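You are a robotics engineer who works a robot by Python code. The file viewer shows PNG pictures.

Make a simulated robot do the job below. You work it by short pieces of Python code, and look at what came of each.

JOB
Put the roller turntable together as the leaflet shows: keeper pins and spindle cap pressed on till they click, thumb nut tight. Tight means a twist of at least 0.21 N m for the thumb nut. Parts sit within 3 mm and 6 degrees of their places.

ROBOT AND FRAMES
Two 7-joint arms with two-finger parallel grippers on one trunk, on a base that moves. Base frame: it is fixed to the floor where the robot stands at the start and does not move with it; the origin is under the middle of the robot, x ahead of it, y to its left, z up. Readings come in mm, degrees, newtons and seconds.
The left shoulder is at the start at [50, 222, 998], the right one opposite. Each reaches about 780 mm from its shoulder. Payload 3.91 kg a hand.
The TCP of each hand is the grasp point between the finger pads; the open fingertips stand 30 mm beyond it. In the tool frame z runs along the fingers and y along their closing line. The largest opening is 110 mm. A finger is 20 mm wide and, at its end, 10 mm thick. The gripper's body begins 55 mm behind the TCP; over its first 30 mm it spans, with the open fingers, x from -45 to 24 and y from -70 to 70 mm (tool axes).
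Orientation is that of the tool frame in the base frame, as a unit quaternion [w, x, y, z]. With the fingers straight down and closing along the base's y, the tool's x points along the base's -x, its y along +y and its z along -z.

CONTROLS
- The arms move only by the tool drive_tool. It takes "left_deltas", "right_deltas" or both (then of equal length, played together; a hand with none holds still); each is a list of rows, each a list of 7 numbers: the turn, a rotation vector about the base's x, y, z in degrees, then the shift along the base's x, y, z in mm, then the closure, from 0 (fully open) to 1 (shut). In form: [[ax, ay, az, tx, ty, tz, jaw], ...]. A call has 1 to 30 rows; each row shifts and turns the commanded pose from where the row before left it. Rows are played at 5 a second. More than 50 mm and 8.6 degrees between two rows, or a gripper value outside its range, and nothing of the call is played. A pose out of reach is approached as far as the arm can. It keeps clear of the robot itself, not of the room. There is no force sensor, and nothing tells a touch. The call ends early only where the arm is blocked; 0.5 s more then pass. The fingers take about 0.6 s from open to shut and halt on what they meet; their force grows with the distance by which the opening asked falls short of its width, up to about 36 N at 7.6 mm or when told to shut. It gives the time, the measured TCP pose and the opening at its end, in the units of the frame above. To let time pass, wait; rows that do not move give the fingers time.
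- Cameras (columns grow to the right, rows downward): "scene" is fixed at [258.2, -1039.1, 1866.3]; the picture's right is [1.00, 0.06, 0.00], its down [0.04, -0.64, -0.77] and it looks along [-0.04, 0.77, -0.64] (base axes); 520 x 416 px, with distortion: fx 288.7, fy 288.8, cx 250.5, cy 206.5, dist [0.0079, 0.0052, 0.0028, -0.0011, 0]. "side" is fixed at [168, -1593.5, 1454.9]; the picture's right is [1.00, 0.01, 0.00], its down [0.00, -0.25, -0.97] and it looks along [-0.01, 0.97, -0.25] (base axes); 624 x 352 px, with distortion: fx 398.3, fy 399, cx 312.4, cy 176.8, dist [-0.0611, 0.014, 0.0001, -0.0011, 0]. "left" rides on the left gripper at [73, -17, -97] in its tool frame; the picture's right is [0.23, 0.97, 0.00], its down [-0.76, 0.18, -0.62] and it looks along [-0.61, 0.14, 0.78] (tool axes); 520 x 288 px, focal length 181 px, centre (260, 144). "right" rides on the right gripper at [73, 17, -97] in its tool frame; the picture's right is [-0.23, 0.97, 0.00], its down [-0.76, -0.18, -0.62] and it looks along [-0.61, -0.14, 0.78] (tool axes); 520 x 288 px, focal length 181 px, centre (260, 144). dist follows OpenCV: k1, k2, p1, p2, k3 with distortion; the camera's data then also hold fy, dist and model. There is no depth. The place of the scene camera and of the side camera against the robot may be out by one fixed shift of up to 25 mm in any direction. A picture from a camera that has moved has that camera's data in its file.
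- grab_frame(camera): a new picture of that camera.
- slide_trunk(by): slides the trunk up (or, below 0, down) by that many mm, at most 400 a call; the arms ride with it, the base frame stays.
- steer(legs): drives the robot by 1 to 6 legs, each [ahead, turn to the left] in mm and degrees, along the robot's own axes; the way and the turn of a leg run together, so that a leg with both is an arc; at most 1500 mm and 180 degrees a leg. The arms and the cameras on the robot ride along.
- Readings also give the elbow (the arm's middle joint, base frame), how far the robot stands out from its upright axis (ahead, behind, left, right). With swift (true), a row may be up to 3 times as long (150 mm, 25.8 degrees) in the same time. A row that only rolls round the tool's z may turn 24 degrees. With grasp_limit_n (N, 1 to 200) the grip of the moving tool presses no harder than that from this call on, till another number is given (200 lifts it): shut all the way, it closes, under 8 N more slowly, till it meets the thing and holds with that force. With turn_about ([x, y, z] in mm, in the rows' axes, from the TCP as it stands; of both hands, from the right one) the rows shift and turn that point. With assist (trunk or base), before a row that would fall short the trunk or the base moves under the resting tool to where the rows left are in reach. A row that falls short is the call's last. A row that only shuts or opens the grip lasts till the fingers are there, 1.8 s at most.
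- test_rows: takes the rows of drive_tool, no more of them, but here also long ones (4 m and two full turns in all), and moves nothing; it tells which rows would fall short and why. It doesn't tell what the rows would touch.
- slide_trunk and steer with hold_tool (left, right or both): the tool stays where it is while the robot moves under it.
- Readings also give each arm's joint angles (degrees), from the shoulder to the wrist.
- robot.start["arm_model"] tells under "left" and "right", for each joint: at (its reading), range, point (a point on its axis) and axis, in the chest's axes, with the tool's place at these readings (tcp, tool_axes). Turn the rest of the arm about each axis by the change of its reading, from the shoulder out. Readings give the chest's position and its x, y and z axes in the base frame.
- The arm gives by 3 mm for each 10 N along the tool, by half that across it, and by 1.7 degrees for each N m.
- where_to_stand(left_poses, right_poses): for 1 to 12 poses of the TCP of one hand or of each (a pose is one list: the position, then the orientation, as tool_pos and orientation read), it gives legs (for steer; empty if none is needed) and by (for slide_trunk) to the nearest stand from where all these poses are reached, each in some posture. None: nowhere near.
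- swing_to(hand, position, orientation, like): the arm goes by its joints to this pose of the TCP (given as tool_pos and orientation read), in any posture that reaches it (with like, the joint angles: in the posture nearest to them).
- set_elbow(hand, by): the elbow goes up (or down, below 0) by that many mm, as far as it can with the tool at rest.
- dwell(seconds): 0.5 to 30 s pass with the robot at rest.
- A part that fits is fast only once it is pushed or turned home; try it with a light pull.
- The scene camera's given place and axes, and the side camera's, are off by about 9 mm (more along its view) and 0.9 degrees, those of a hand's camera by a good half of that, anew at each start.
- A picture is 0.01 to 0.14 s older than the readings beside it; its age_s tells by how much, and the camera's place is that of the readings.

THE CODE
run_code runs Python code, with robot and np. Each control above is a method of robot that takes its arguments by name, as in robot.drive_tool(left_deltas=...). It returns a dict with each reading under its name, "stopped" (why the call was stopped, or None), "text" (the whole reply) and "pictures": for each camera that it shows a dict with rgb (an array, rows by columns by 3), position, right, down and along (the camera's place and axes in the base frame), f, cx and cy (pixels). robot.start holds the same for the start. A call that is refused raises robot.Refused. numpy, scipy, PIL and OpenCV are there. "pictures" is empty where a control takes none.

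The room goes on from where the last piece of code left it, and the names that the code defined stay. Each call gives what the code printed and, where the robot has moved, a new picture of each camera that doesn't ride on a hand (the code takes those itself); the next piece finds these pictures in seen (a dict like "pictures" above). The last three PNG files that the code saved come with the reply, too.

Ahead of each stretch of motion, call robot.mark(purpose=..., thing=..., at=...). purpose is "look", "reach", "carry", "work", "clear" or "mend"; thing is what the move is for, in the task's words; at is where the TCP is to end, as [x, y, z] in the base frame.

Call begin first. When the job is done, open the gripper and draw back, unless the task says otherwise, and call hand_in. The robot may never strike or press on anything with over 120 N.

Request:
begin()

```text
The code runs in /workdir/runs/start0.
time: 0.0
left_tool_pos: [305.6, 151.8, 1215.6]
left_orientation: [0.0, -0.001, 1.0, -0.001]
left_grip_width: 110.0
left_joint angles: [167.0, 23.8, -122.4, 75.6, -26.3, 115.2, -134.1]
left_elbow: [124.2, 326.5, 1267.7]
right_tool_pos: [311.7, -138.9, 1192.6]
right_orientation: [0.001, 0.0, 1.0, 0.0]
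right_grip_width: 110.1
right_joint angles: [156.4, 27.9, -106.6, 80.5, -34.1, 115.2, -123.1]
right_elbow: [162.1, -345.2, 1243.6]
trunk travel left (down, up): [-240.0, 242.0]
robot x, y, heading: [0.7, -1.6, 0.1]
stands out: [359.0, 293.0, 402.0, 415.0]
chest position: [0.1, -0.4, 998.0]
chest axes: [[1.0, 0.0, 0.0], [0.0, 1.0, 0.0], [0.0, 0.0, 1.0]]
at 0 s; pictures: scene, side
```

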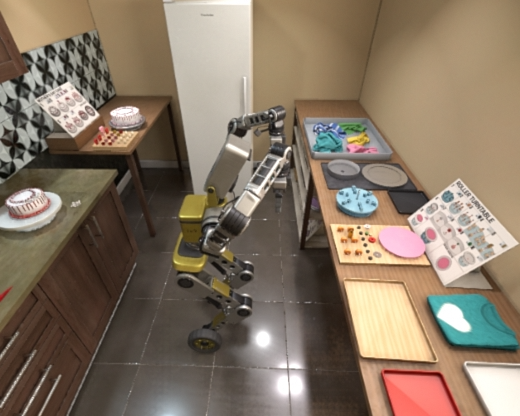

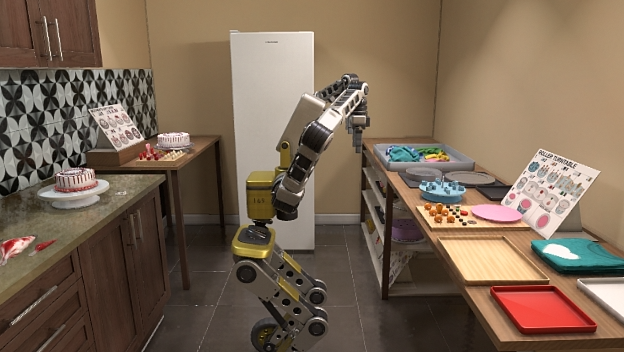

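```python
from PIL import Image
import cv2, json
print(robot.start.keys())
print(robot.start['arm_model'])
P=robot.start['pictures']
for k,v in P.items():
    print(k,{a:(b if a!='rgb' else b.shape) for a,b in v.items()})
def save(rgb,name,box=None,s=1):
    im=Image.fromarray(np.asarray(rgb).astype(np.uint8))
    if box: im=im.crop(box)
    im=im.resize((int(im.width*s),int(im.height*s)),Image.LANCZOS)
    im.save(name)
save(P['scene']['rgb'],'a.png',(300,130,520,310),5)
save(P['side']['rgb'],'b.png',(390,130,620,260),5)
l=robot.grab_frame(camera='left'); r=robot.grab_frame(camera='right')
print(l.keys())
L=l['pictures']['left'];R=r['pictures']['right']
print({a:b for a,b in L.items() if a!='rgb'})
save(np.vstack([L['rgb'],R['rgb']]),'c.png',s=2)
```

```text
dict_keys(['stopped', 'text', 'time', 'left_tool_pos', 'left_orientation', 'left_grip_width', 'left_joint angles', 'left_elbow', 'right_tool_pos', 'right_orientation', 'right_grip_width', 'right_joint angles', 'right_elbow', 'trunk travel left (down, up)', 'robot x, y, heading', 'stands out', 'chest position', 'chest axes', 'pictures', 'arm_model'])
{'left': {'at': [166.98, 23.8, -122.42, 75.56, -26.26, 115.16, -134.14], 'range': [[-66.0, 170.0], [-23.0, 147.0], [-147.0, 147.0], [2.0, 144.0], [-164.0, 164.0], [-115.0, 115.0], [-172.0, 172.0]], 'point': [[50.0, 157.8, 0.0], [50.0, 222.2, 0.0], [68.4, 258.3, 79.6], [123.3, 326.9, 269.5], [182.5, 278.9, 325.1], [306.2, 152.1, 408.6], [306.2, 152.0, 353.6]], 'axis': [[0.0, -1.0, 0.0], [-0.9743, 0.0, 0.2252], [-0.2061, -0.4035, -0.8915], [0.7738, 0.4905, -0.4009], [-0.6315, 0.6474, -0.4267], [0.7161, 0.698, -0.0008], [-0.0006, 0.0018, 1.0]], 'slides': [False, False, False, False, False, False, False], 'tcp': [306.3, 151.7, 218.6], 'tool_axes': [[-1.0, -0.0022, -0.0006],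 [-0.0022, 1.0, -0.0018], [0.0006, -0.0018, -1.0]]}, 'right': {'at': [156.35, 27.89, -106.62, 80.52, -34.07, 115.16, -123.1], 'range': [[-66.0, 170.0], [-23.0, 147.0], [-147.0, 147.0], [2.0, 144.0], [-164.0, 164.0], [-115.0, 115.0], [-172.0, 172.0]], 'point': [[50.0, -157.8, 0.0], [50.0, -222.2, 0.0], [81.6, -264.0, 72.3], [164.3, -344.5, 246.9], [215.4, -286.6, 301.0], [312.2, -138.1, 384.3], [312.2, -138.1, 329.3]], 'axis': [[0.0, -1.0, 0.0], [0.916, 0.0, -0.4011], [0.3545, -0.4678, 0.8096], [-0.8241, 0.2528, 0.5069], [0.4942, 0.7583, 0.4252], [-0.8378, 0.546, -0.0001], [0.0001, -0.0001, -1.0]], 'slides': [False, False, False, False, False, False, False], 'tcp': [312.2, -138.2, 194.3], 'tool_axes': [[-1.0, -0.0001, -0.0001], [-0.0001, 1.0, -0.0001], [0.0001, -0.0001, -1.0]]}}
scene {'position': array([  258.2, -1039.1,  1866.3]), 'right': array([0.9984, 0.0566, 0.    ]), 'down': array([ 0.0363, -0.6399, -0.7676]), 'along': array([-0.0434,  0.7664, -0.641 ]), 'f': 288.7, 'cx': 250.5, 'cy': 206.5, 'fy': 288.8, 'dist': array([ 0.0079,  0.0052,  0.0028, -0.0011,  0.    ]), 'model': 'radial', 'age_s': 0.101, 'rgb': (416, 520, 3)}
right {'position': array([ 238.4, -120.3, 1289.8]), 'right': array([ 2.293e-01,  9.734e-01, -1.000e-04]), 'down': array([ 0.7604, -0.1791,  0.6243]), 'along': array([ 0.6076, -0.1431, -0.7812]), 'f': 181.3, 'cx': 260.0, 'cy': 144.0, 'age_s': 0.029, 'rgb': (288, 520, 3)}
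left {'position': array([ 232.9,  132.9, 1313.2]), 'right': array([-0.2294,  0.9733, -0.0018]), 'down': array([0.761 , 0.1806, 0.623 ]), 'along': array([ 0.6068,  0.1416, -0.7822]), 'f': 181.3, 'cx': 260.0, 'cy': 144.0, 'age_s': 0.047, 'rgb': (288, 520, 3)}
side {'position': array([  168. , -1593.5,  1454.9]), 'right': array([1.    , 0.0072, 0.    ]), 'down': array([ 0.0018, -0.2546, -0.967 ]), 'along': array([-0.0069,  0.967 , -0.2546]), 'f': 398.3, 'cx': 312.4, 'cy': 176.8, 'fy': 399.0, 'dist': array([-0.0611,  0.014 ,  0.0001, -0.0011,  0.    ]), 'model': 'radial', 'age_s': 0.064, 'rgb': (352, 624, 3)}
dict_keys(['stopped', 'text', 'taken', 'pictures'])
{'position': array([ 232.9,  132.9, 1313.2]), 'right': array([-0.2294,  0.9733, -0.0018]), 'down': array([0.761 , 0.1806, 0.623 ]), 'along': array([ 0.6068,  0.1416, -0.7822]), 'f': 181.3, 'cx': 260.0, 'cy': 144.0, 'age_s': 0.047}
at 0 s; pictures: a.png, b.png, c.png
```

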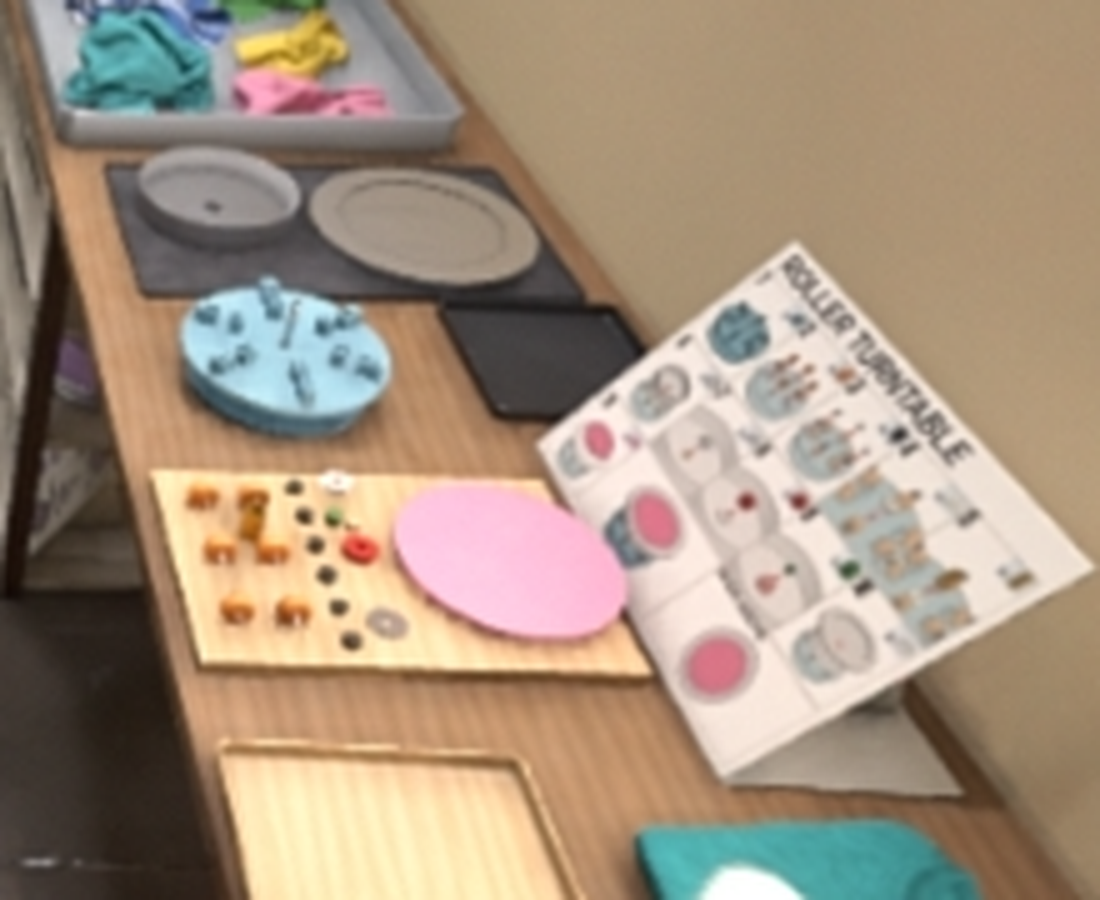

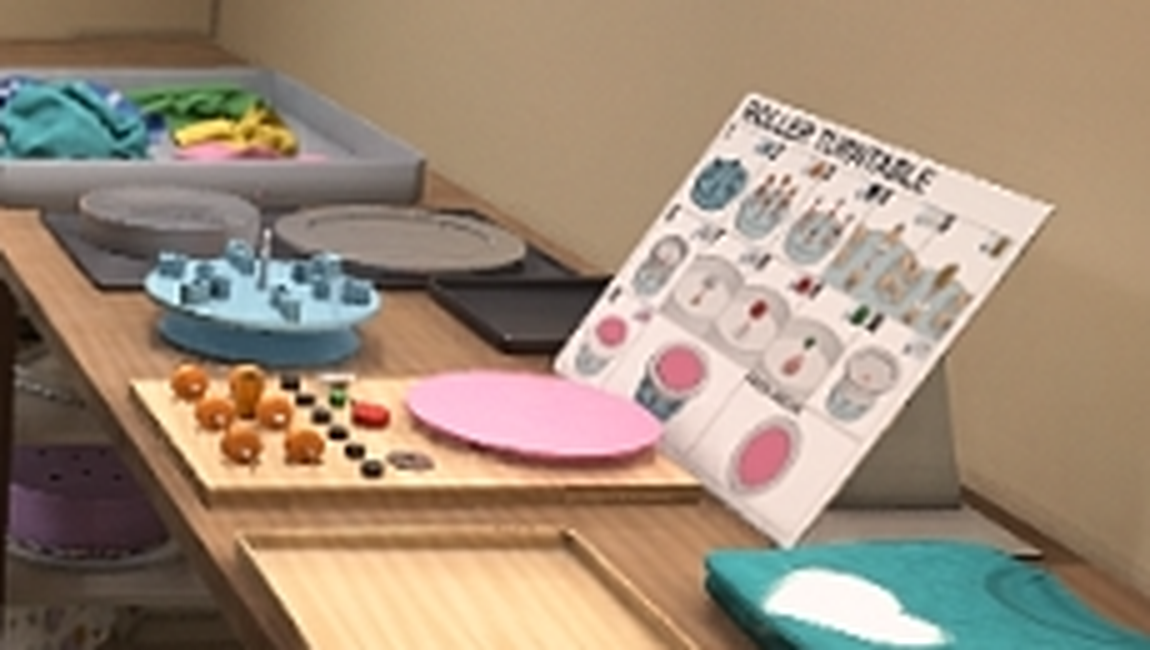

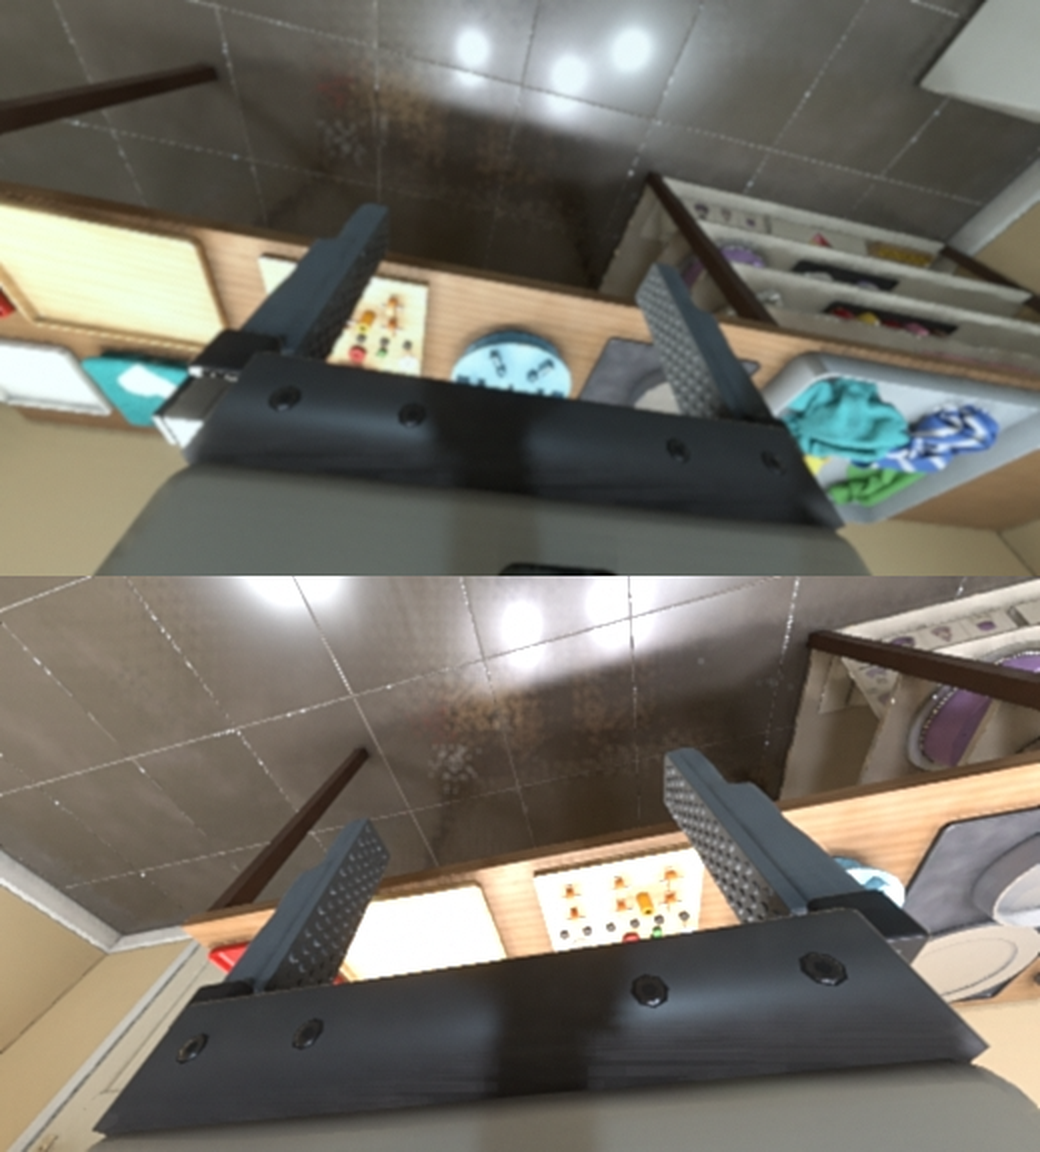

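```python
from scipy.spatial.transform import Rotation as Rot
from scipy.optimize import least_squares
def Kd(c):
    K=np.array([[c['f'],0,c['cx']],[0,c.get('fy',c['f']),c['cy']],[0,0,1.]])
    return K,np.array(c.get('dist',np.zeros(5)),float)
def ray(c,uv):
    K,d=Kd(c)
    n=cv2.undistortPoints(np.array([[uv]],float),K,d)[0,0]
    v=n[0]*np.array(c['right'])+n[1]*np.array(c['down'])+np.array(c['along'])
    return np.array(c['position'],float),v/np.linalg.norm(v)
def proj(c,X):
    X=np.atleast_2d(np.array(X,float))
    Rm=np.array([c['right'],c['down'],c['along']])
    Xc=(X-np.array(c['position']))@Rm.T
    K,d=Kd(c)
    uv,_=cv2.projectPoints(Xc,np.zeros(3),np.zeros(3),K,d)
    return uv[:,0,:]
def tri(obs):
    A=np.zeros((3,3));b=np.zeros(3);rs=[]
    for c,uv in obs:
        o,v=ray(c,uv);M=np.eye(3)-np.outer(v,v);A+=M;b+=M@o;rs.append((o,M))
    X=np.linalg.solve(A,b)
    return X,[float(np.linalg.norm(M@(X-o))) for o,M in rs]
def onz(c,uv,z):
    o,v=ray(c,uv);return o+v*(z-o[2])/v[2]
np.set_printoptions(precision=1,suppress=True,linewidth=160)
S0=P['scene'];D0=P['side']
def a(u,v):return (300+u/5-.5,130+v/5-.5)
def b(u,v):return (390+u/5-.5,130+v/5-.5)
pts={'leafTL':((795,240),(750,92)),'leafTR':((1093,567),(1056,206)),'leafBR':((725,780),(785,548)),'leafBL':((537,442),(553,368)),
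'boardNL':((152,471),(131,381)),'boardNR':((200,662),(210,490)),'spindle top':((296,300),(267,230)),'nut':((359,547),(371,413)),'washer':((387,622),(410,460)),'pink':((511,560),(536,414)),
'grey':((219,185),(170,206)),'plate':((424,226),(398,236)),'roller':((237,609),(241,443)),'basecenter':((287,350),(263,288))}
for k,(p,q) in pts.items():
    X,e=tri([(S0,a(*p)),(D0,b(*q))]);print(k,X,np.round(e,1))
```

```text
leafTL [1132.2   83.1 1142.4] [9.7 9.7]
leafTR [1138.5 -305.1 1137.1] [6.5 6.5]
leafBR [ 985.5 -315.4  893.1] [0.1 0.1]
leafBL [988.9  81.1 893.2] [7.1 7.1]
boardNL [587.4  -5.5 911.9] [4.8 4.8]
boardNR [ 592.4 -232.5  905.1] [3.5 3.5]
spindle top [744.6 161.6 999.6] [7.8 7.8]
nut [ 757.2 -100.8  917. ] [5. 5.]
washer [ 760.9 -180.7  907.9] [3.5 3.5]
pink [ 887.3 -110.7  919.3] [4.9 4.9]
grey [735.8 459.5 948.9] [9.2 9.2]
plate [970.4 421.5 925.6] [8.9 8.9]
roller [ 627.  -189.4  925.4] [3. 3.]
basecenter [741.2 143.1 950. ] [6. 6.]
at 0 s; pictures: none, as the robot has not moved
```

```python
def rect(rgb,pts,W=1200,H=870):
    M=cv2.getPerspectiveTransform(np.float32(pts),np.float32([[0,0],[W,0],[W,H],[0,H]]))
    return cv2.warpPerspective(np.asarray(rgb),M,(W,H),flags=cv2.INTER_CUBIC)
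ks=['leafTL','leafTR','leafBR','leafBL']
save(rect(S0['rgb'],[a(*pts[k][0]) for k in ks]),'a.png')
save(rect(D0['rgb'],[b(*pts[k][1]) for k in ks]),'b.png')
save(D0['rgb'],'c.png',(200,50,480,352),3.5)
dn=[0,0,1,0]
print(robot.where_to_stand(left_poses=[[745,150,1000]+dn,[735,460,950]+dn,[900,420,950]+dn],right_poses=[[745,150,1000]+dn,[627,-190,930]+dn,[887,-110,930]+dn]))
```

```text
{'stopped': None, 'text': 'legs: [[0.0, 21.8], [403.9, 0.0], [0.0, -21.8]]\nby: 100.0', 'legs': [[0.0, 21.8], [403.9, 0.0], [0.0, -21.8]], 'by': 100.0, 'pictures': {}}
at 0 s; pictures: scene, side, a.png, b.png, c.png
```

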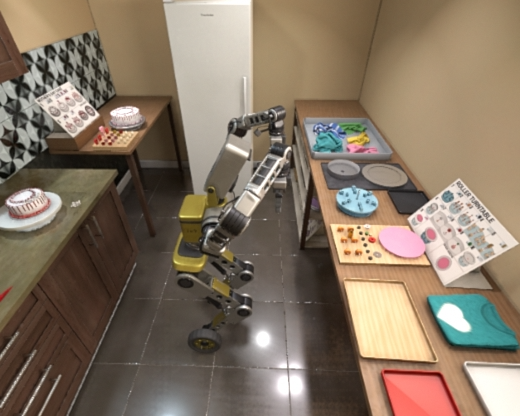

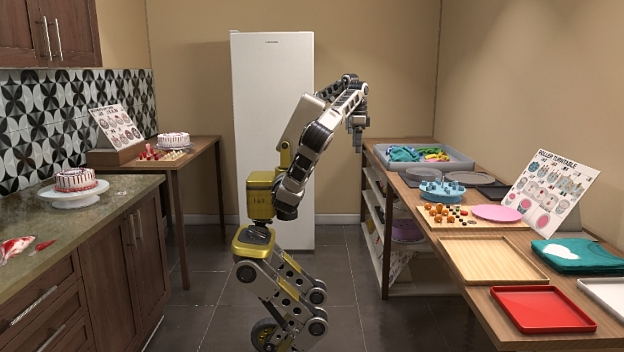

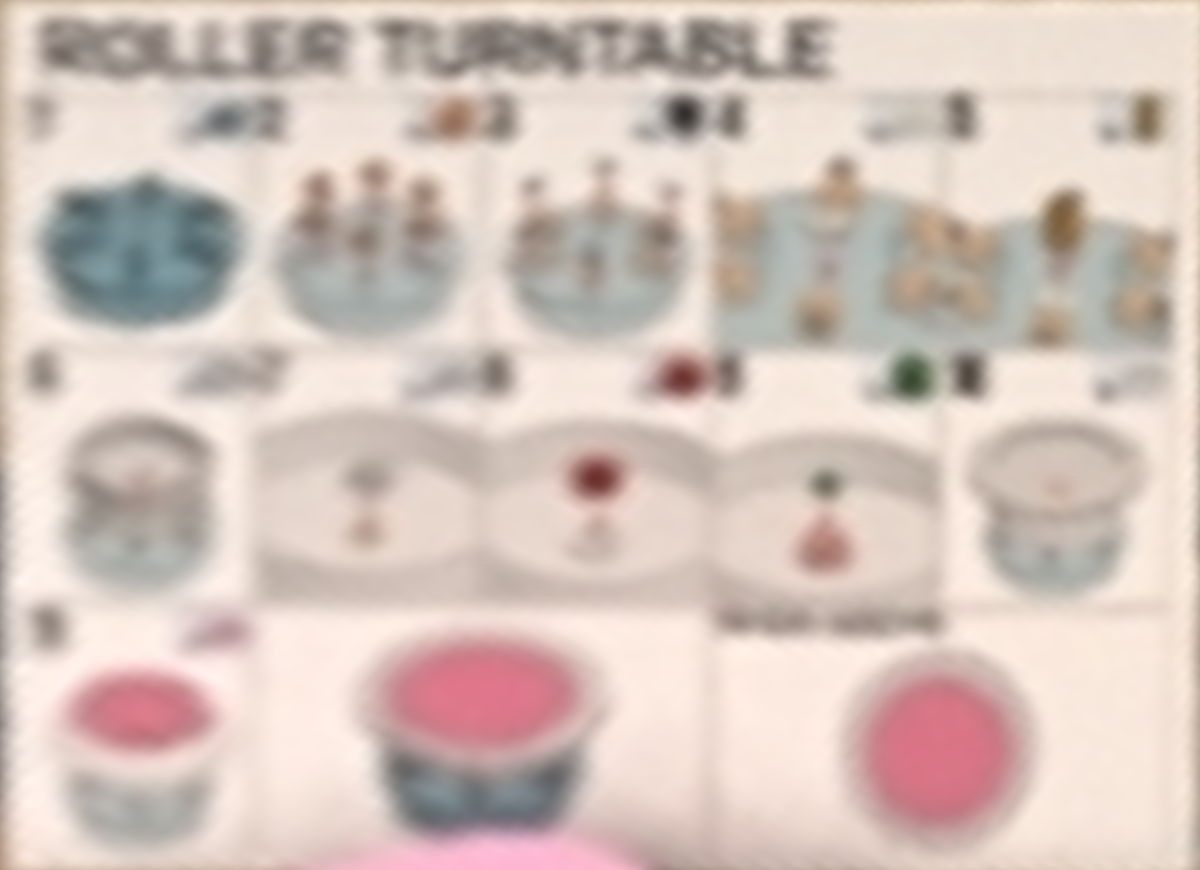

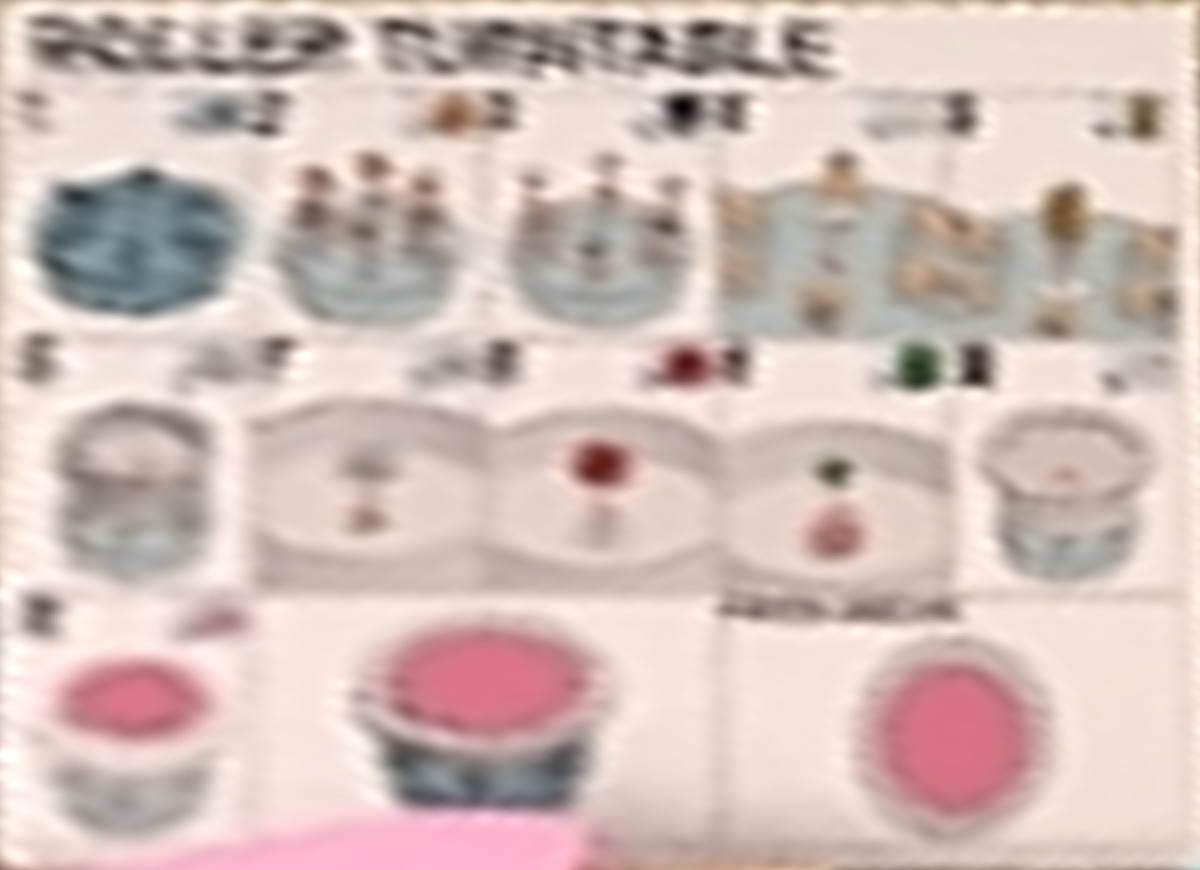

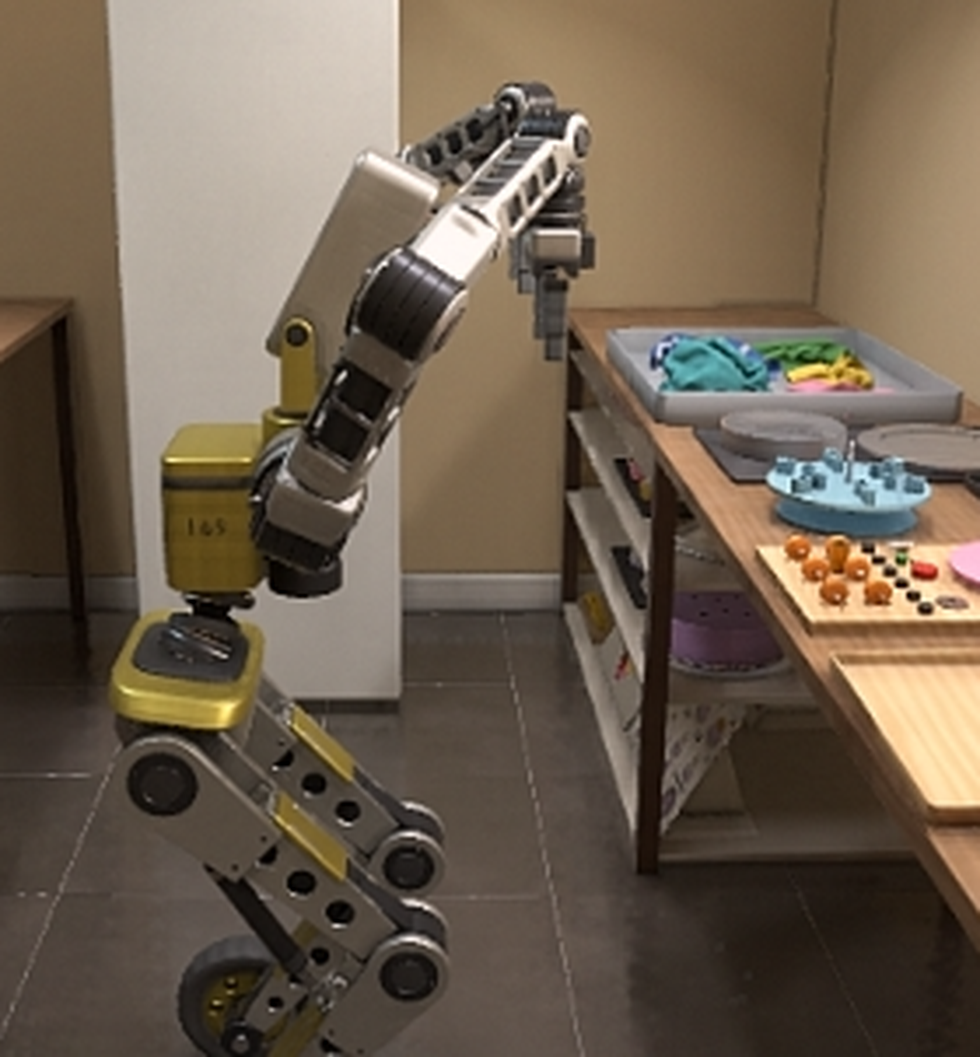

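```python
def c3(u,v):return (200+u/3.5-.5,50+v/3.5-.5)
print('leg foot',onz(D0,c3(648,868),0),onz(S0,(302,249),0))
for uv in [(313,180),(325,220),(338,280),(350,330),(364,400)]: print('edge',onz(S0,uv,890))
AM=robot.start['arm_model']
def fk(hand,q,chest=np.zeros(3),Rc=np.eye(3),allp=False):
    m=AM[hand];Rm=np.eye(3);t=np.zeros(3);ps=[]
    for i in range(7):
        ax=np.array(m['axis'][i]);ax=ax/np.linalg.norm(ax);p=np.array(m['point'][i])
        ps.append(Rc@(Rm@p+t)+chest)
        Ri=Rot.from_rotvec(ax*np.radians(q[i]-m['at'][i])).as_matrix()
        t=t+Rm@(p-Ri@p);Rm=Rm@Ri
    T=Rc@(Rm@np.array(m['tcp'])+t)+chest;Rt=Rc@Rm@np.array(m['tool_axes']).T
    return (T,Rt,ps) if allp else (T,Rt)
def Rdown(yaw=0,pitch=0,roll=0):
    # yaw about base z; pitch>0 tips the fingers forward (away from the camera side)
    return Rot.from_euler('z',yaw,degrees=True)*Rot.from_euler('y',-pitch,degrees=True)*Rot.from_euler('x',roll,degrees=True)*Rot.from_quat([0,1,0,0])
def q_of(R):
    x,y,z,w=R.as_quat();return [float(w),float(x),float(y),float(z)]
def R_of(q): return Rot.from_quat([q[1],q[2],q[3],q[0]])
def ik(hand,p,R,chest,q0=None):
    m=AM[hand];lo,hi=np.array(m['range']).T
    if q0 is None:q0=np.array([60,50,-50,80,-60,80,-60.])
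    def f(q):
        T,Rt=fk(hand,q,chest)
        return np.r_[T-p,200*(Rot.from_matrix(Rt)*R.inv()).as_rotvec(),0.3*((q-(lo+hi)/2)/((hi-lo)/2))**5]
    s=least_squares(f,np.clip(q0,lo+1,hi-1),bounds=(lo,hi))
    return s.x,np.linalg.norm(s.fun[:6])
ch=np.array([360,90,1198.])
for p in [[627,-190,940],[627,-40,940],[745,150,1000],[820,225,990],[670,150,990],[887,-110,940]]:
    for yaw in [-90,0,90,180]:
        q,e=ik('right',np.array(p),Rdown(yaw),ch);print(p,yaw,q,round(e,1))
```

```text
leg foot [635.6 765.1   0. ] [604.7 650.8   0. ]
edge [548.5 394.4 890. ]
edge [569.7  44.7 890. ]
edge [ 571.2 -313.2  890. ]
edge [ 576.1 -520.3  890. ]
edge [ 572.6 -729.2  890. ]
[627, -190, 940] -90 [  68.8   82.4  -86.1  140.7 -105.1   81.4  -30.7] 0.0
[627, -190, 940] 0 [  70.    82.4  -87.2  140.7 -105.    81.3 -120.6] 0.0
[627, -190, 940] 90 [  55.3   82.1  -71.9  140.7 -105.6   83.3  148.9] 0.0
[627, -190, 940] 180 [  68.8   82.4  -86.   140.7 -105.1   81.4   59.3] 0.0
[627, -40, 940] -90 [  86.5   43.8 -104.   138.4 -104.1   81.1    6. ] 0.0
[627, -40, 940] 0 [  86.5   43.8 -104.   138.4 -104.1   81.1  -84. ] 0.0
[627, -40, 940] 90 [  39.4   37.7  -56.6  138.4 -119.   115.   172. ] 1.6
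[627, -40, 940] 180 [  86.4   43.9 -103.8  138.4 -104.1   81.2   96. ] 0.0
[745, 150, 1000] -90 [  98.8    3.7 -101.1   91.3  -81.3   79.4   -4.1] 0.0
[745, 150, 1000] 0 [  98.7    3.6 -101.    91.3  -81.4   79.5  -94. ] 0.0
[745, 150, 1000] 90 [ 123.2   -7.7 -128.1   91.3  -49.2   54.1  163.4] 0.0
[745, 150, 1000] 180 [  98.8    3.7 -101.1   91.3  -81.3   79.4   86. ] 0.0
[820, 225, 990] -90 [ 90.4 -15.7 -95.1  51.9 -86.5  86.2 -22.6] 0.0
[820, 225, 990] 0 [  90.3  -15.7  -95.    51.9  -86.6   86.2 -112.6] 0.0
[820, 225, 990] 90 [ 91.2 -15.7 -96.6  51.9 -84.8  85.3 157.4] 0.0
[820, 225, 990] 180 [ 90.4 -15.6 -95.1  51.9 -86.5  86.1  67.4] 0.0
[670, 150, 990] -90 [  98.7    3.4 -100.9  106.1  -84.4   77.7   11.2] 0.0
[670, 150, 990] 0 [  98.7    3.4 -100.9  106.1  -84.4   77.7  -78.8] 0.0
[670, 150, 990] 90 [ 137.   -16.4 -132.   106.1  -36.1   38.7  165.9] 0.0
[670, 150, 990] 180 [  98.8    3.4 -101.   106.1  -84.3   77.6  101.2] 0.0
[887, -110, 940] -90 [ 87.   35.  -98.4  77.3 -90.2  79.6 -47.5] 0.0
[887, -110, 940] 0 [  87.1   35.   -98.4   77.3  -90.1   79.6 -137.5] 0.0
[887, -110, 940] 90 [ 87.   35.  -98.4  77.3 -90.2  79.6 132.5] 0.0
[887, -110, 940] 180 [ 87.   35.  -98.4  77.3 -90.2  79.6  42.5] 0.0
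at 0 s; pictures: none, as the robot has not moved
```

```python
STATE={}
def upd(r):
    for k,v in r.items():
        if k not in('pictures','text'): STATE[k]=v
    return r
upd(robot.start)
robot.mark(purpose='reach',thing='roller turntable kit',at=[660,-50,1390])
r=upd(robot.slide_trunk(by=200));print(r['text'])
r=upd(robot.steer(legs=[[182,29],[182,-29]]));print(r['text'])
FR=[]
def snap(h,tag=''):
    g=robot.grab_frame(camera=h);c=dict(g['pictures'][h])
    c['hand']=h;c['tag']=tag
    if h in('left','right'):
        c['tp']=np.array(STATE[h+'_tool_pos'],float);c['tq']=np.array(STATE[h+'_orientation'],float);c['w']=STATE[h+'_grip_width']
    FR.append(c);c['id']=len(FR)-1
    return c
L=snap('left');R=snap('right')
save(np.vstack([L['rgb'][::-1,::-1],R['rgb'][::-1,::-1]]),'c.png',s=2)
```

```text
time: 2.9
left_tool_pos: [306.3, 151.2, 1415.9]
left_orientation: [0.0, -0.001, 1.0, -0.001]
left_grip_width: 110.0
left_joint angles: [166.8, 24.0, -122.1, 75.7, -26.4, 115.1, -133.9]
left_elbow: [126.3, 329.1, 1468.5]
right_tool_pos: [312.6, -138.1, 1390.8]
right_orientation: [0.001, 0.0, 1.0, 0.0]
right_grip_width: 110.1
right_joint angles: [156.3, 28.0, -106.5, 80.7, -34.1, 115.1, -123.0]
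right_elbow: [164.8, -344.9, 1442.5]
trunk travel left (down, up): [-440.0, 42.0]
robot x, y, heading: [0.7, -1.6, 0.1]
stands out: [360.0, 293.0, 402.0, 415.0]
chest position: [-0.2, 0.1, 1197.7]
chest axes: [[1.0, 0.0, -0.0002], [0.0, 1.0, 0.0], [0.0002, 0.0, 1.0]]
time: 6.6
left_tool_pos: [652.9, 243.9, 1416.3]
left_orientation: [0.0, -0.004, 1.0, -0.001]
left_grip_width: 110.0
left_joint angles: [166.7, 24.0, -121.9, 75.6, -26.5, 115.3, -133.9]
left_elbow: [469.5, 419.6, 1467.5]
right_tool_pos: [661.0, -46.4, 1392.9]
right_orientation: [0.0, -0.003, 1.0, 0.0]
right_grip_width: 110.1
right_joint angles: [156.2, 27.9, -106.3, 80.5, -34.2, 115.3, -123.0]
right_elbow: [515.3, -255.2, 1442.8]
trunk travel left (down, up): [-440.0, 43.0]
robot x, y, heading: [345.9, 92.8, 0.3]
stands out: [360.0, 293.0, 402.0, 415.0]
chest position: [347.4, 91.7, 1197.0]
chest axes: [[1.0, 0.0049, -0.0003], [-0.0049, 1.0, 0.0002], [0.0003, -0.0002, 1.0]]
at 7 s; pictures: scene, side, c.png
```

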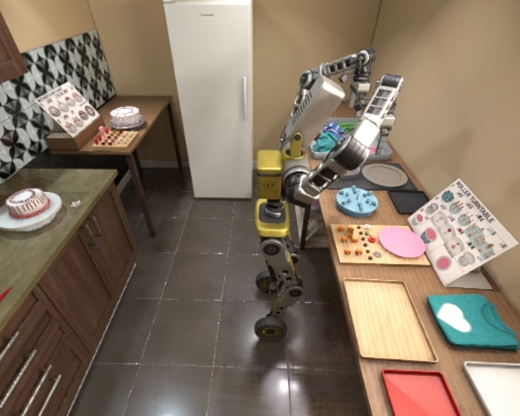

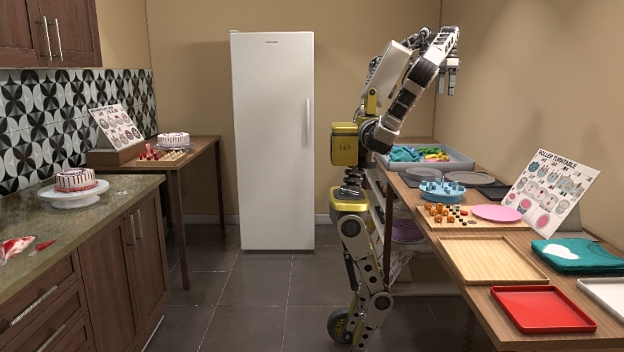

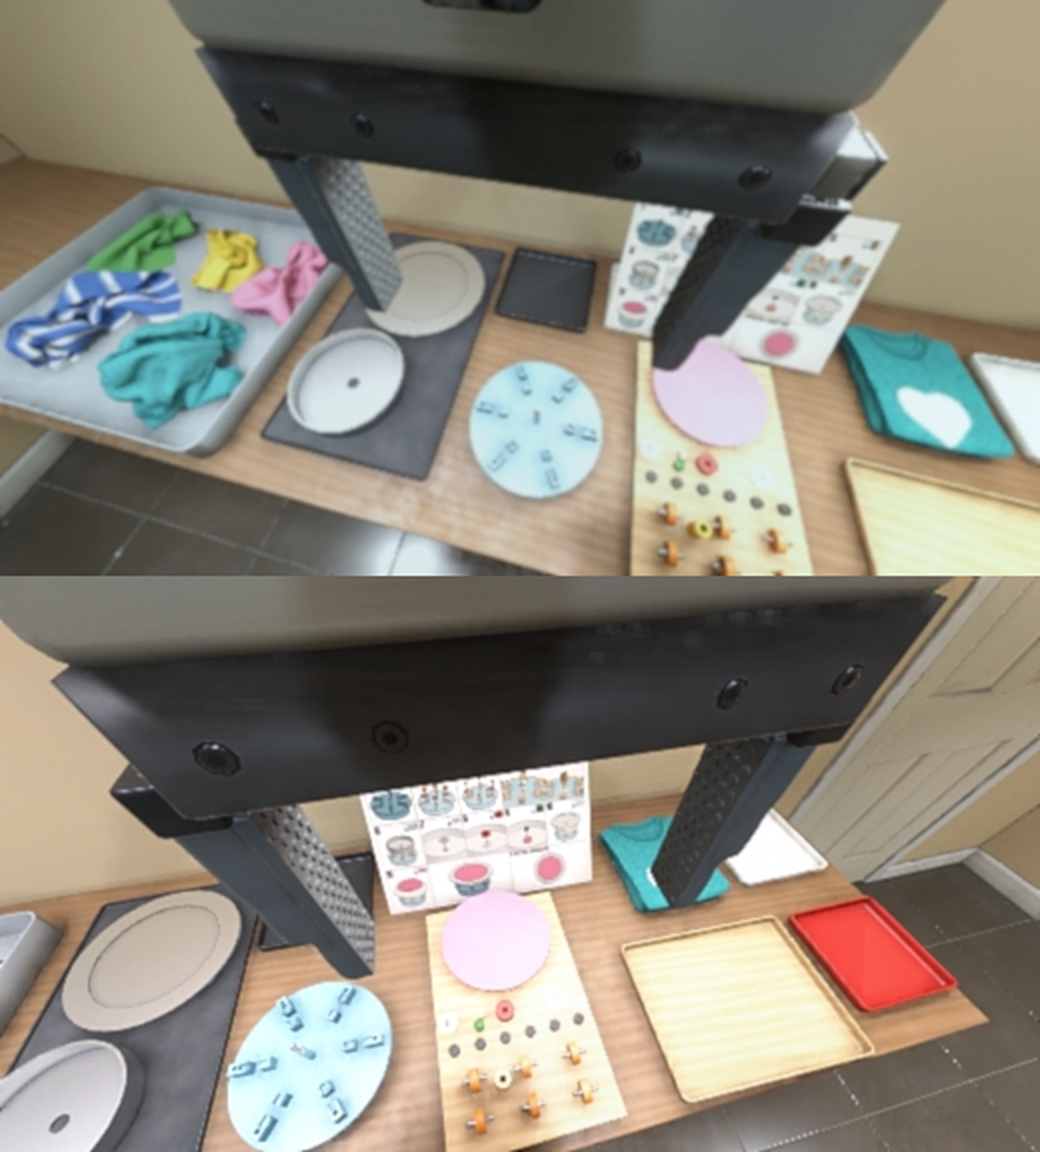

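```python
def fl(u,v,s=2): return (519-(u/s-.5),287-(v/s-.5))
X,e=tri([(L,fl(605,327)),(R,fl(391,914-576)),(S0,a(537,442))]);print(X,e)
X,e=tri([(L,fl(821,373)),(R,fl(592,882-576)),(S0,a(725,780))]);print(X,e)
X,e=tri([(L,fl(898,223)),(D0,b(1056,206)),(S0,a(1093,567))]);print(X,e)
X,e=tri([(L,fl(707,463)),(R,fl(505,1010-576))]);print('nut',X,e)
X,e=tri([(L,fl(777,541)),(R,fl(573,1052-576))]);print('roller',X,e)
CMD={h:(np.array(STATE[h+'_tool_pos'],float),R_of(STATE[h+'_orientation'])) for h in('left','right')}
JAW={'left':0.,'right':0.}
def cur(h): return np.array(STATE[h+'_tool_pos'],float),R_of(STATE[h+'_orientation'])
def jaw_for(w): return float(np.clip(1-w/110.,0,1))
def plan(h,wps,start=None,step=40,astep=7.5,jaw0=None):
    # wps: list of (pos,Rot or None,jaw or None[,step])
    p,Rr=start if start else CMD[h];j=JAW[h] if jaw0 is None else jaw0;rows=[]
    for w in wps:
        p1=np.array(w[0],float) if w[0] is not None else p;R1=w[1] if len(w)>1 and w[1] is not None else Rr;j1=w[2] if len(w)>2 and w[2] is not None else j
        st=w[3] if len(w)>3 else step
        rv=np.degrees((R1*Rr.inv()).as_rotvec())
        n=max(1,int(np.ceil(np.linalg.norm(p1-p)/st-1e-9)),int(np.ceil(np.linalg.norm(rv)/astep-1e-9)))
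        for i in range(n): rows.append([*map(float,rv/n),*map(float,(p1-p)/n),float(j+(j1-j)*(i+1)/n)])
        p,Rr,j=p1,R1,j1
    return rows,(p,Rr),j
pl=[([900,-115,1260],Rdown(0,35)),([1035,-125,1165],Rdown(0,45))]
rows,_,_=plan('right',pl);print(len(rows))
print(robot.test_rows(right_deltas=rows)['text'])
```

```text
[1024.9  143.5  841.4] [9.941530087748358, 5.760041204793714, 4.227704950429882]
[1014.9 -283.9  846.6] [10.485525548004524, 14.46945939223459, 4.368477702942749]
[1165.1 -275.  1119.2] [5.501594437267439, 13.046891358426464, 9.750025251379293]
nut [788.1 -47.4 849. ] [11.318021862140293, 11.318021862140158]
roller [ 699.3 -139.8  852.2] [11.150544534189113, 11.150544534188965]
13
every row is in reach
at 7 s; pictures: scene, side
```

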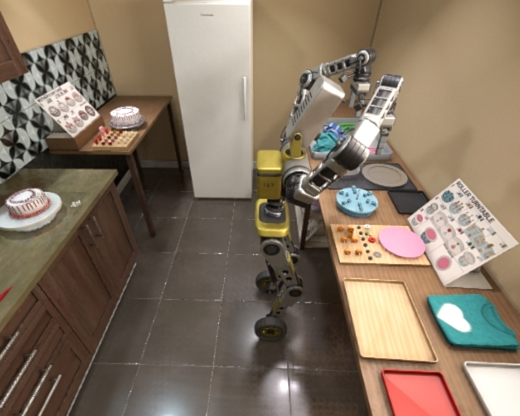

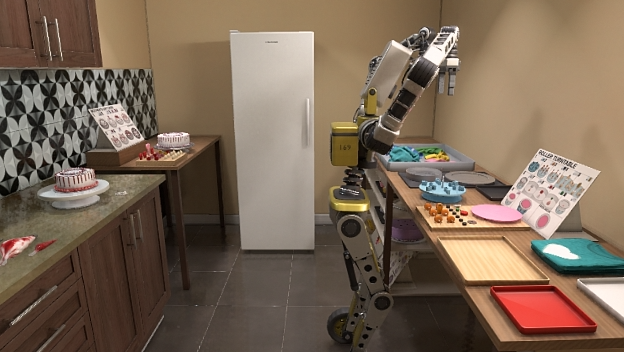

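```python
def go(h,wps,step=40,astep=7.5,quiet=False,**kw):
    rows,end,j=plan(h,wps,step=step,astep=astep)
    r=None
    for i in range(0,len(rows),30):
        r=upd(robot.drive_tool(**{h+'_deltas':rows[i:i+30]},**kw))
        if r['stopped']: break
    JAW[h]=j
    p,Rr=cur(h)
    if r['stopped']:
        print('STOPPED',r['stopped']);print(r['text']);CMD[h]=(p,Rr)
    else: CMD[h]=end
    if not quiet:
        print(f"t={r['time']} {h} pos {p} err {p-end[0]} rot err {np.round(np.degrees((Rr*end[1].inv()).as_rotvec()),2).tolist()} w={STATE[h+'_grip_width']} q={np.array(STATE[h+'_joint angles'])}")
    return r
robot.mark(purpose='look',thing='leaflet',at=[1010,-75,1150])
r=go('right',[([880,-70,1260],Rdown(0,28)),([1010,-75,1150],Rdown(0,42))])
print(r['text'])
c1=snap('right','leaf')
save(c1['rgb'][::-1,::-1],'a.png',s=3)
```

```text
t=9.4 right pos [1007.9  -72.9 1150.4] err [-2.1  2.1  0.4] rot err [0.15, 0.06, -0.07] w=110.1 q=[ 119.6   24.4 -122.9   72.5  -90.3   50.7 -128. ]
time: 9.4
left_tool_pos: [652.9, 244.0, 1416.4]
left_orientation: [0.001, -0.004, 1.0, -0.001]
left_grip_width: 110.0
left_joint angles: [166.7, 23.9, -121.9, 75.3, -26.5, 115.4, -133.9]
left_elbow: [470.9, 420.1, 1466.1]
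right_tool_pos: [1007.9, -72.9, 1150.4]
right_orientation: [0.358, 0.001, 0.934, 0.001]
right_grip_width: 110.1
right_joint angles: [119.6, 24.4, -122.9, 72.5, -90.3, 50.7, -128.0]
right_elbow: [645.1, -238.4, 1326.6]
right joints allow a turn about the tool's z of: [300.0, -40.0]
trunk travel left (down, up): [-440.0, 43.0]
robot x, y, heading: [346.2, 92.9, 0.3]
stands out: [688.0, 293.0, 402.0, 404.0]
chest position: [349.0, 91.1, 1197.6]
chest axes: [[1.0, 0.0046, 0.0], [-0.0046, 1.0, 0.0], [0.0, 0.0, 1.0]]
at 9 s; pictures: scene, side, a.png
```

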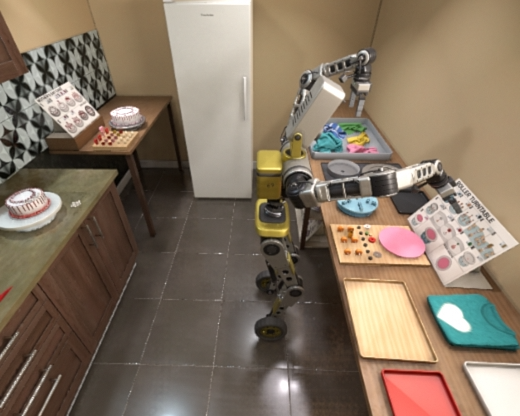

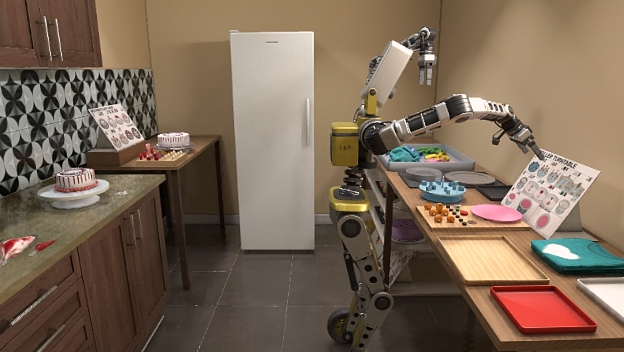

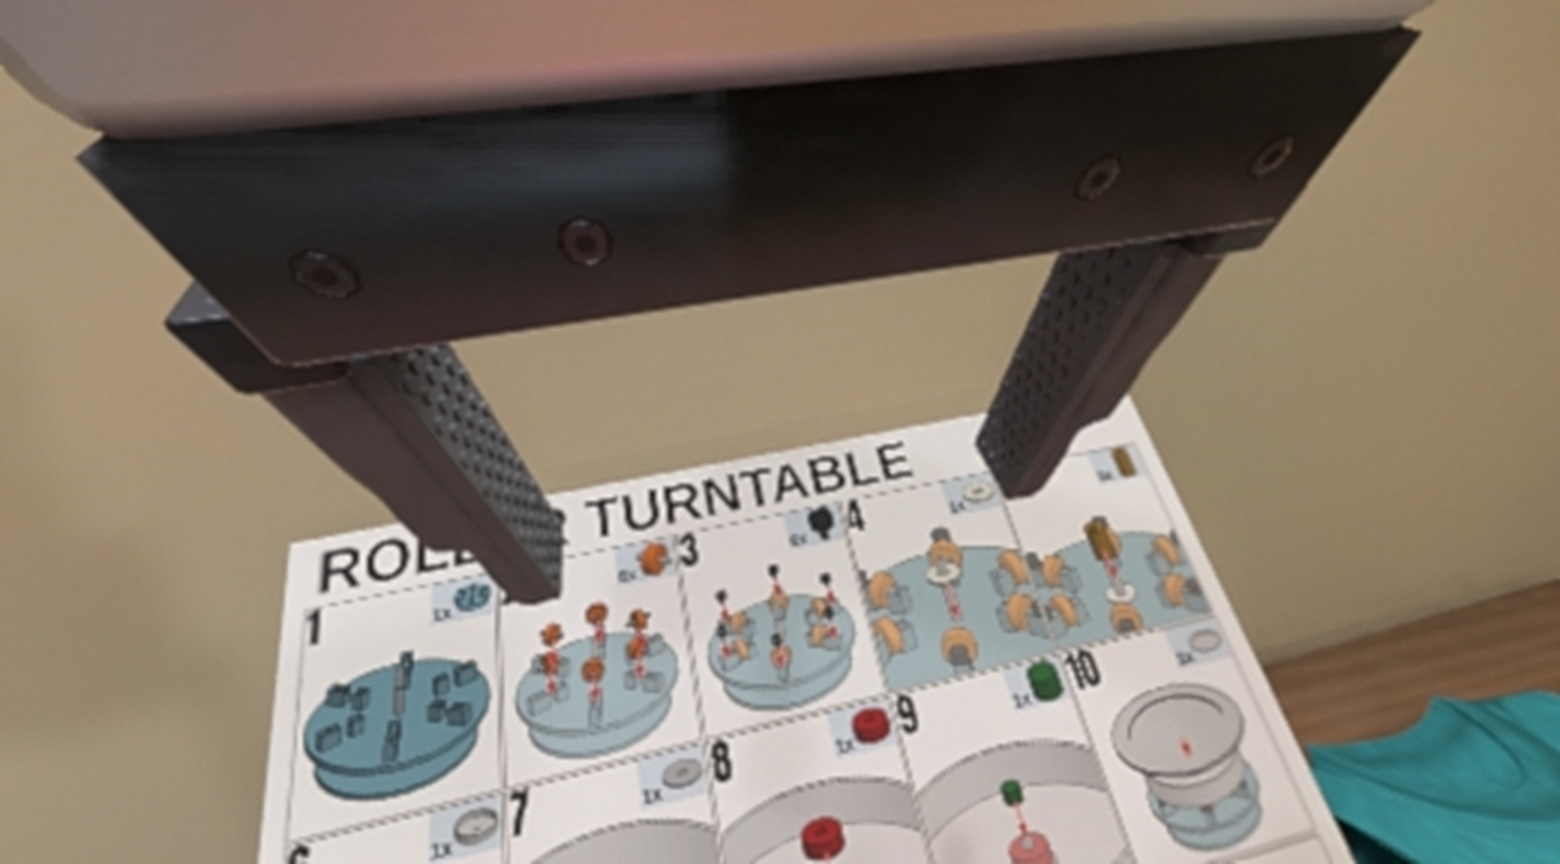

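```python
def sv(c,name,box=None,s=3):
    save(c['rgb'][::-1,::-1],name,box,s)
sv(c1,'a.png',(90,160,420,288),5)
robot.mark(purpose='look',thing='leaflet',at=[1010,-70,1020])
r=go('right',[([1010,-70,1020],Rdown(0,28))])
c2=snap('right','leaf')
sv(c2,'b.png',(40,90,480,288),3.6)
```

```text
t=10.7 right pos [1009.8  -68.8 1020.7] err [-0.2  1.2  0.7] rot err [-0.08, -0.02, -0.14] w=110.1 q=[ 104.6   18.8 -122.6   60.4  -82.8   52.1 -136.9]
at 11 s; pictures: scene, side, a.png, b.png
```

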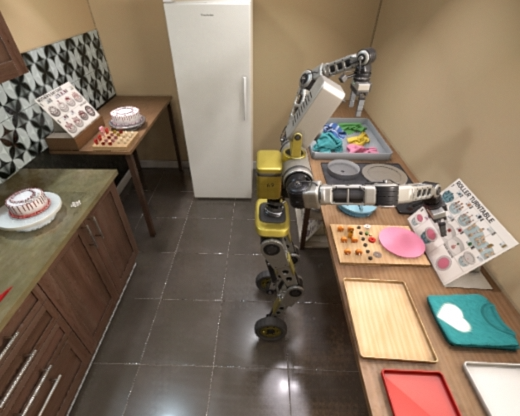

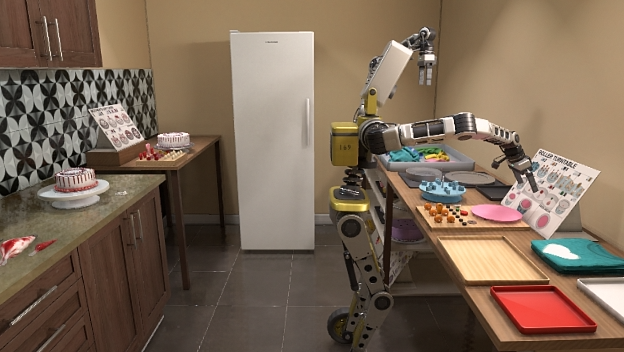

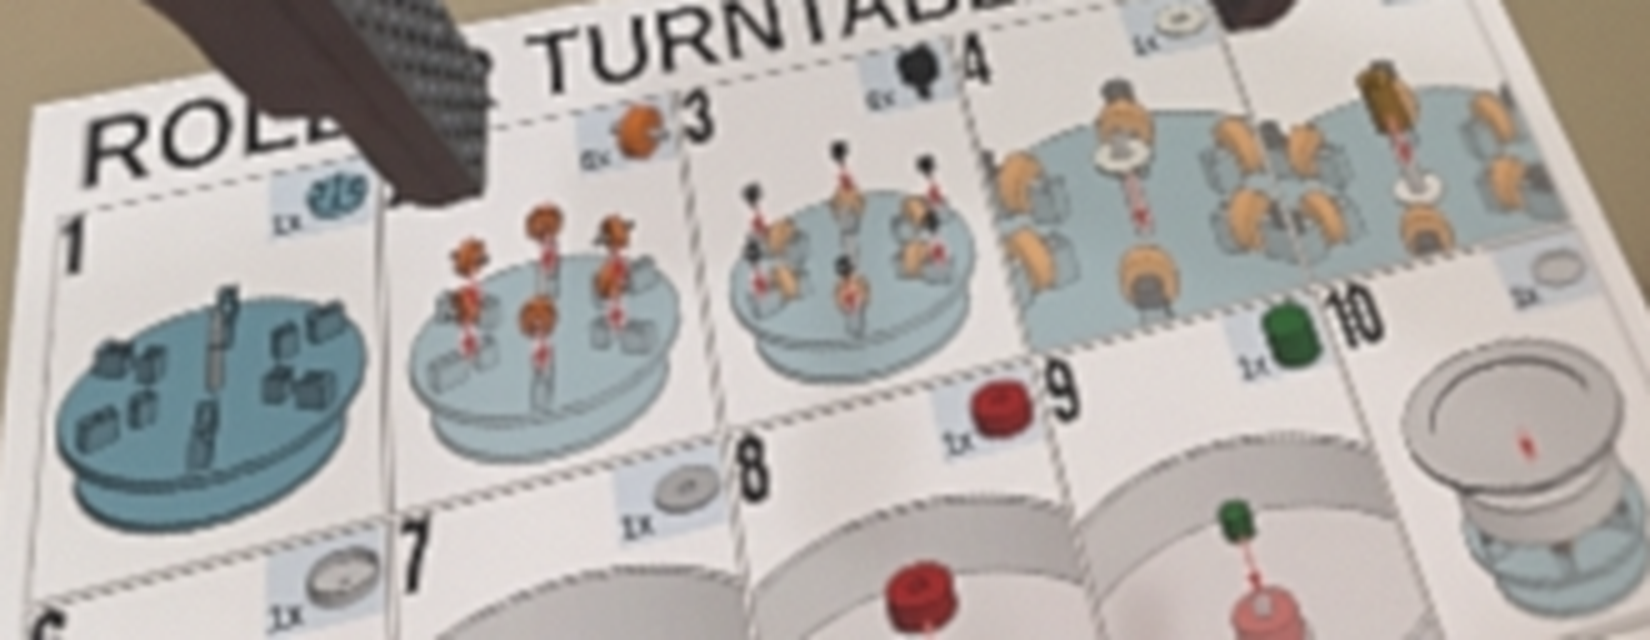

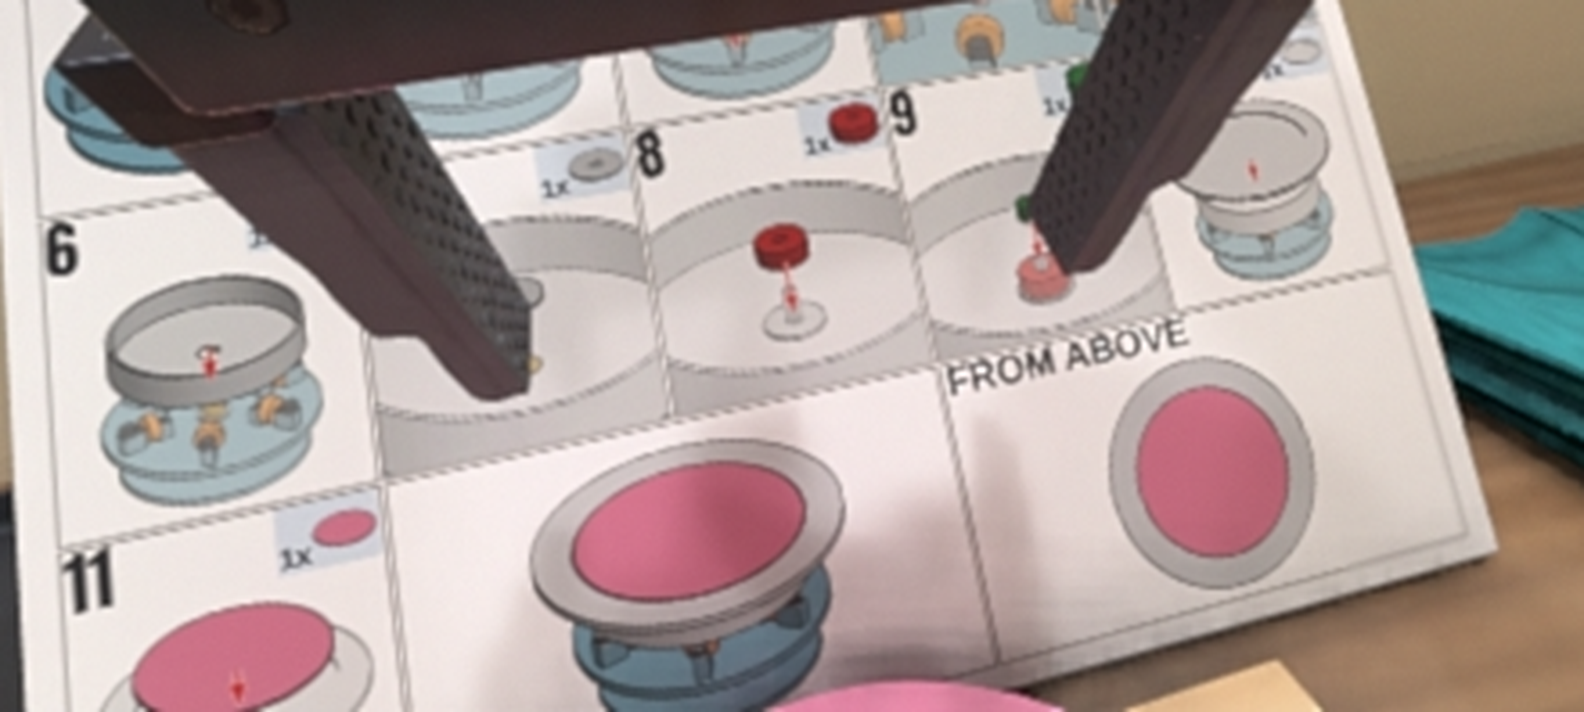

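```python
X,e=tri([(L,fl(537,420)),(R,fl(311,1055-576))]);print('spindle foot',X,e)
robot.mark(purpose='look',thing='forks of the base',at=[745,190,1020])
r=go('right',[([745,190,1020],Rdown(0,0))])
c3_=snap('right','base')
sv(c3_,'a.png',None,3)
```

```text
spindle foot [772.8 243.5 903.6] [11.385187856190651, 11.38518785619047]
t=13.2 right pos [ 745.1  189.7 1019.8] err [ 0.1 -0.3 -0.2] rot err [-0.11, -0.46, 0.0] w=110.1 q=[ 111.5   -7.  -112.6   80.7  -63.7   70.6 -101. ]
at 13 s; pictures: scene, side, a.png
```

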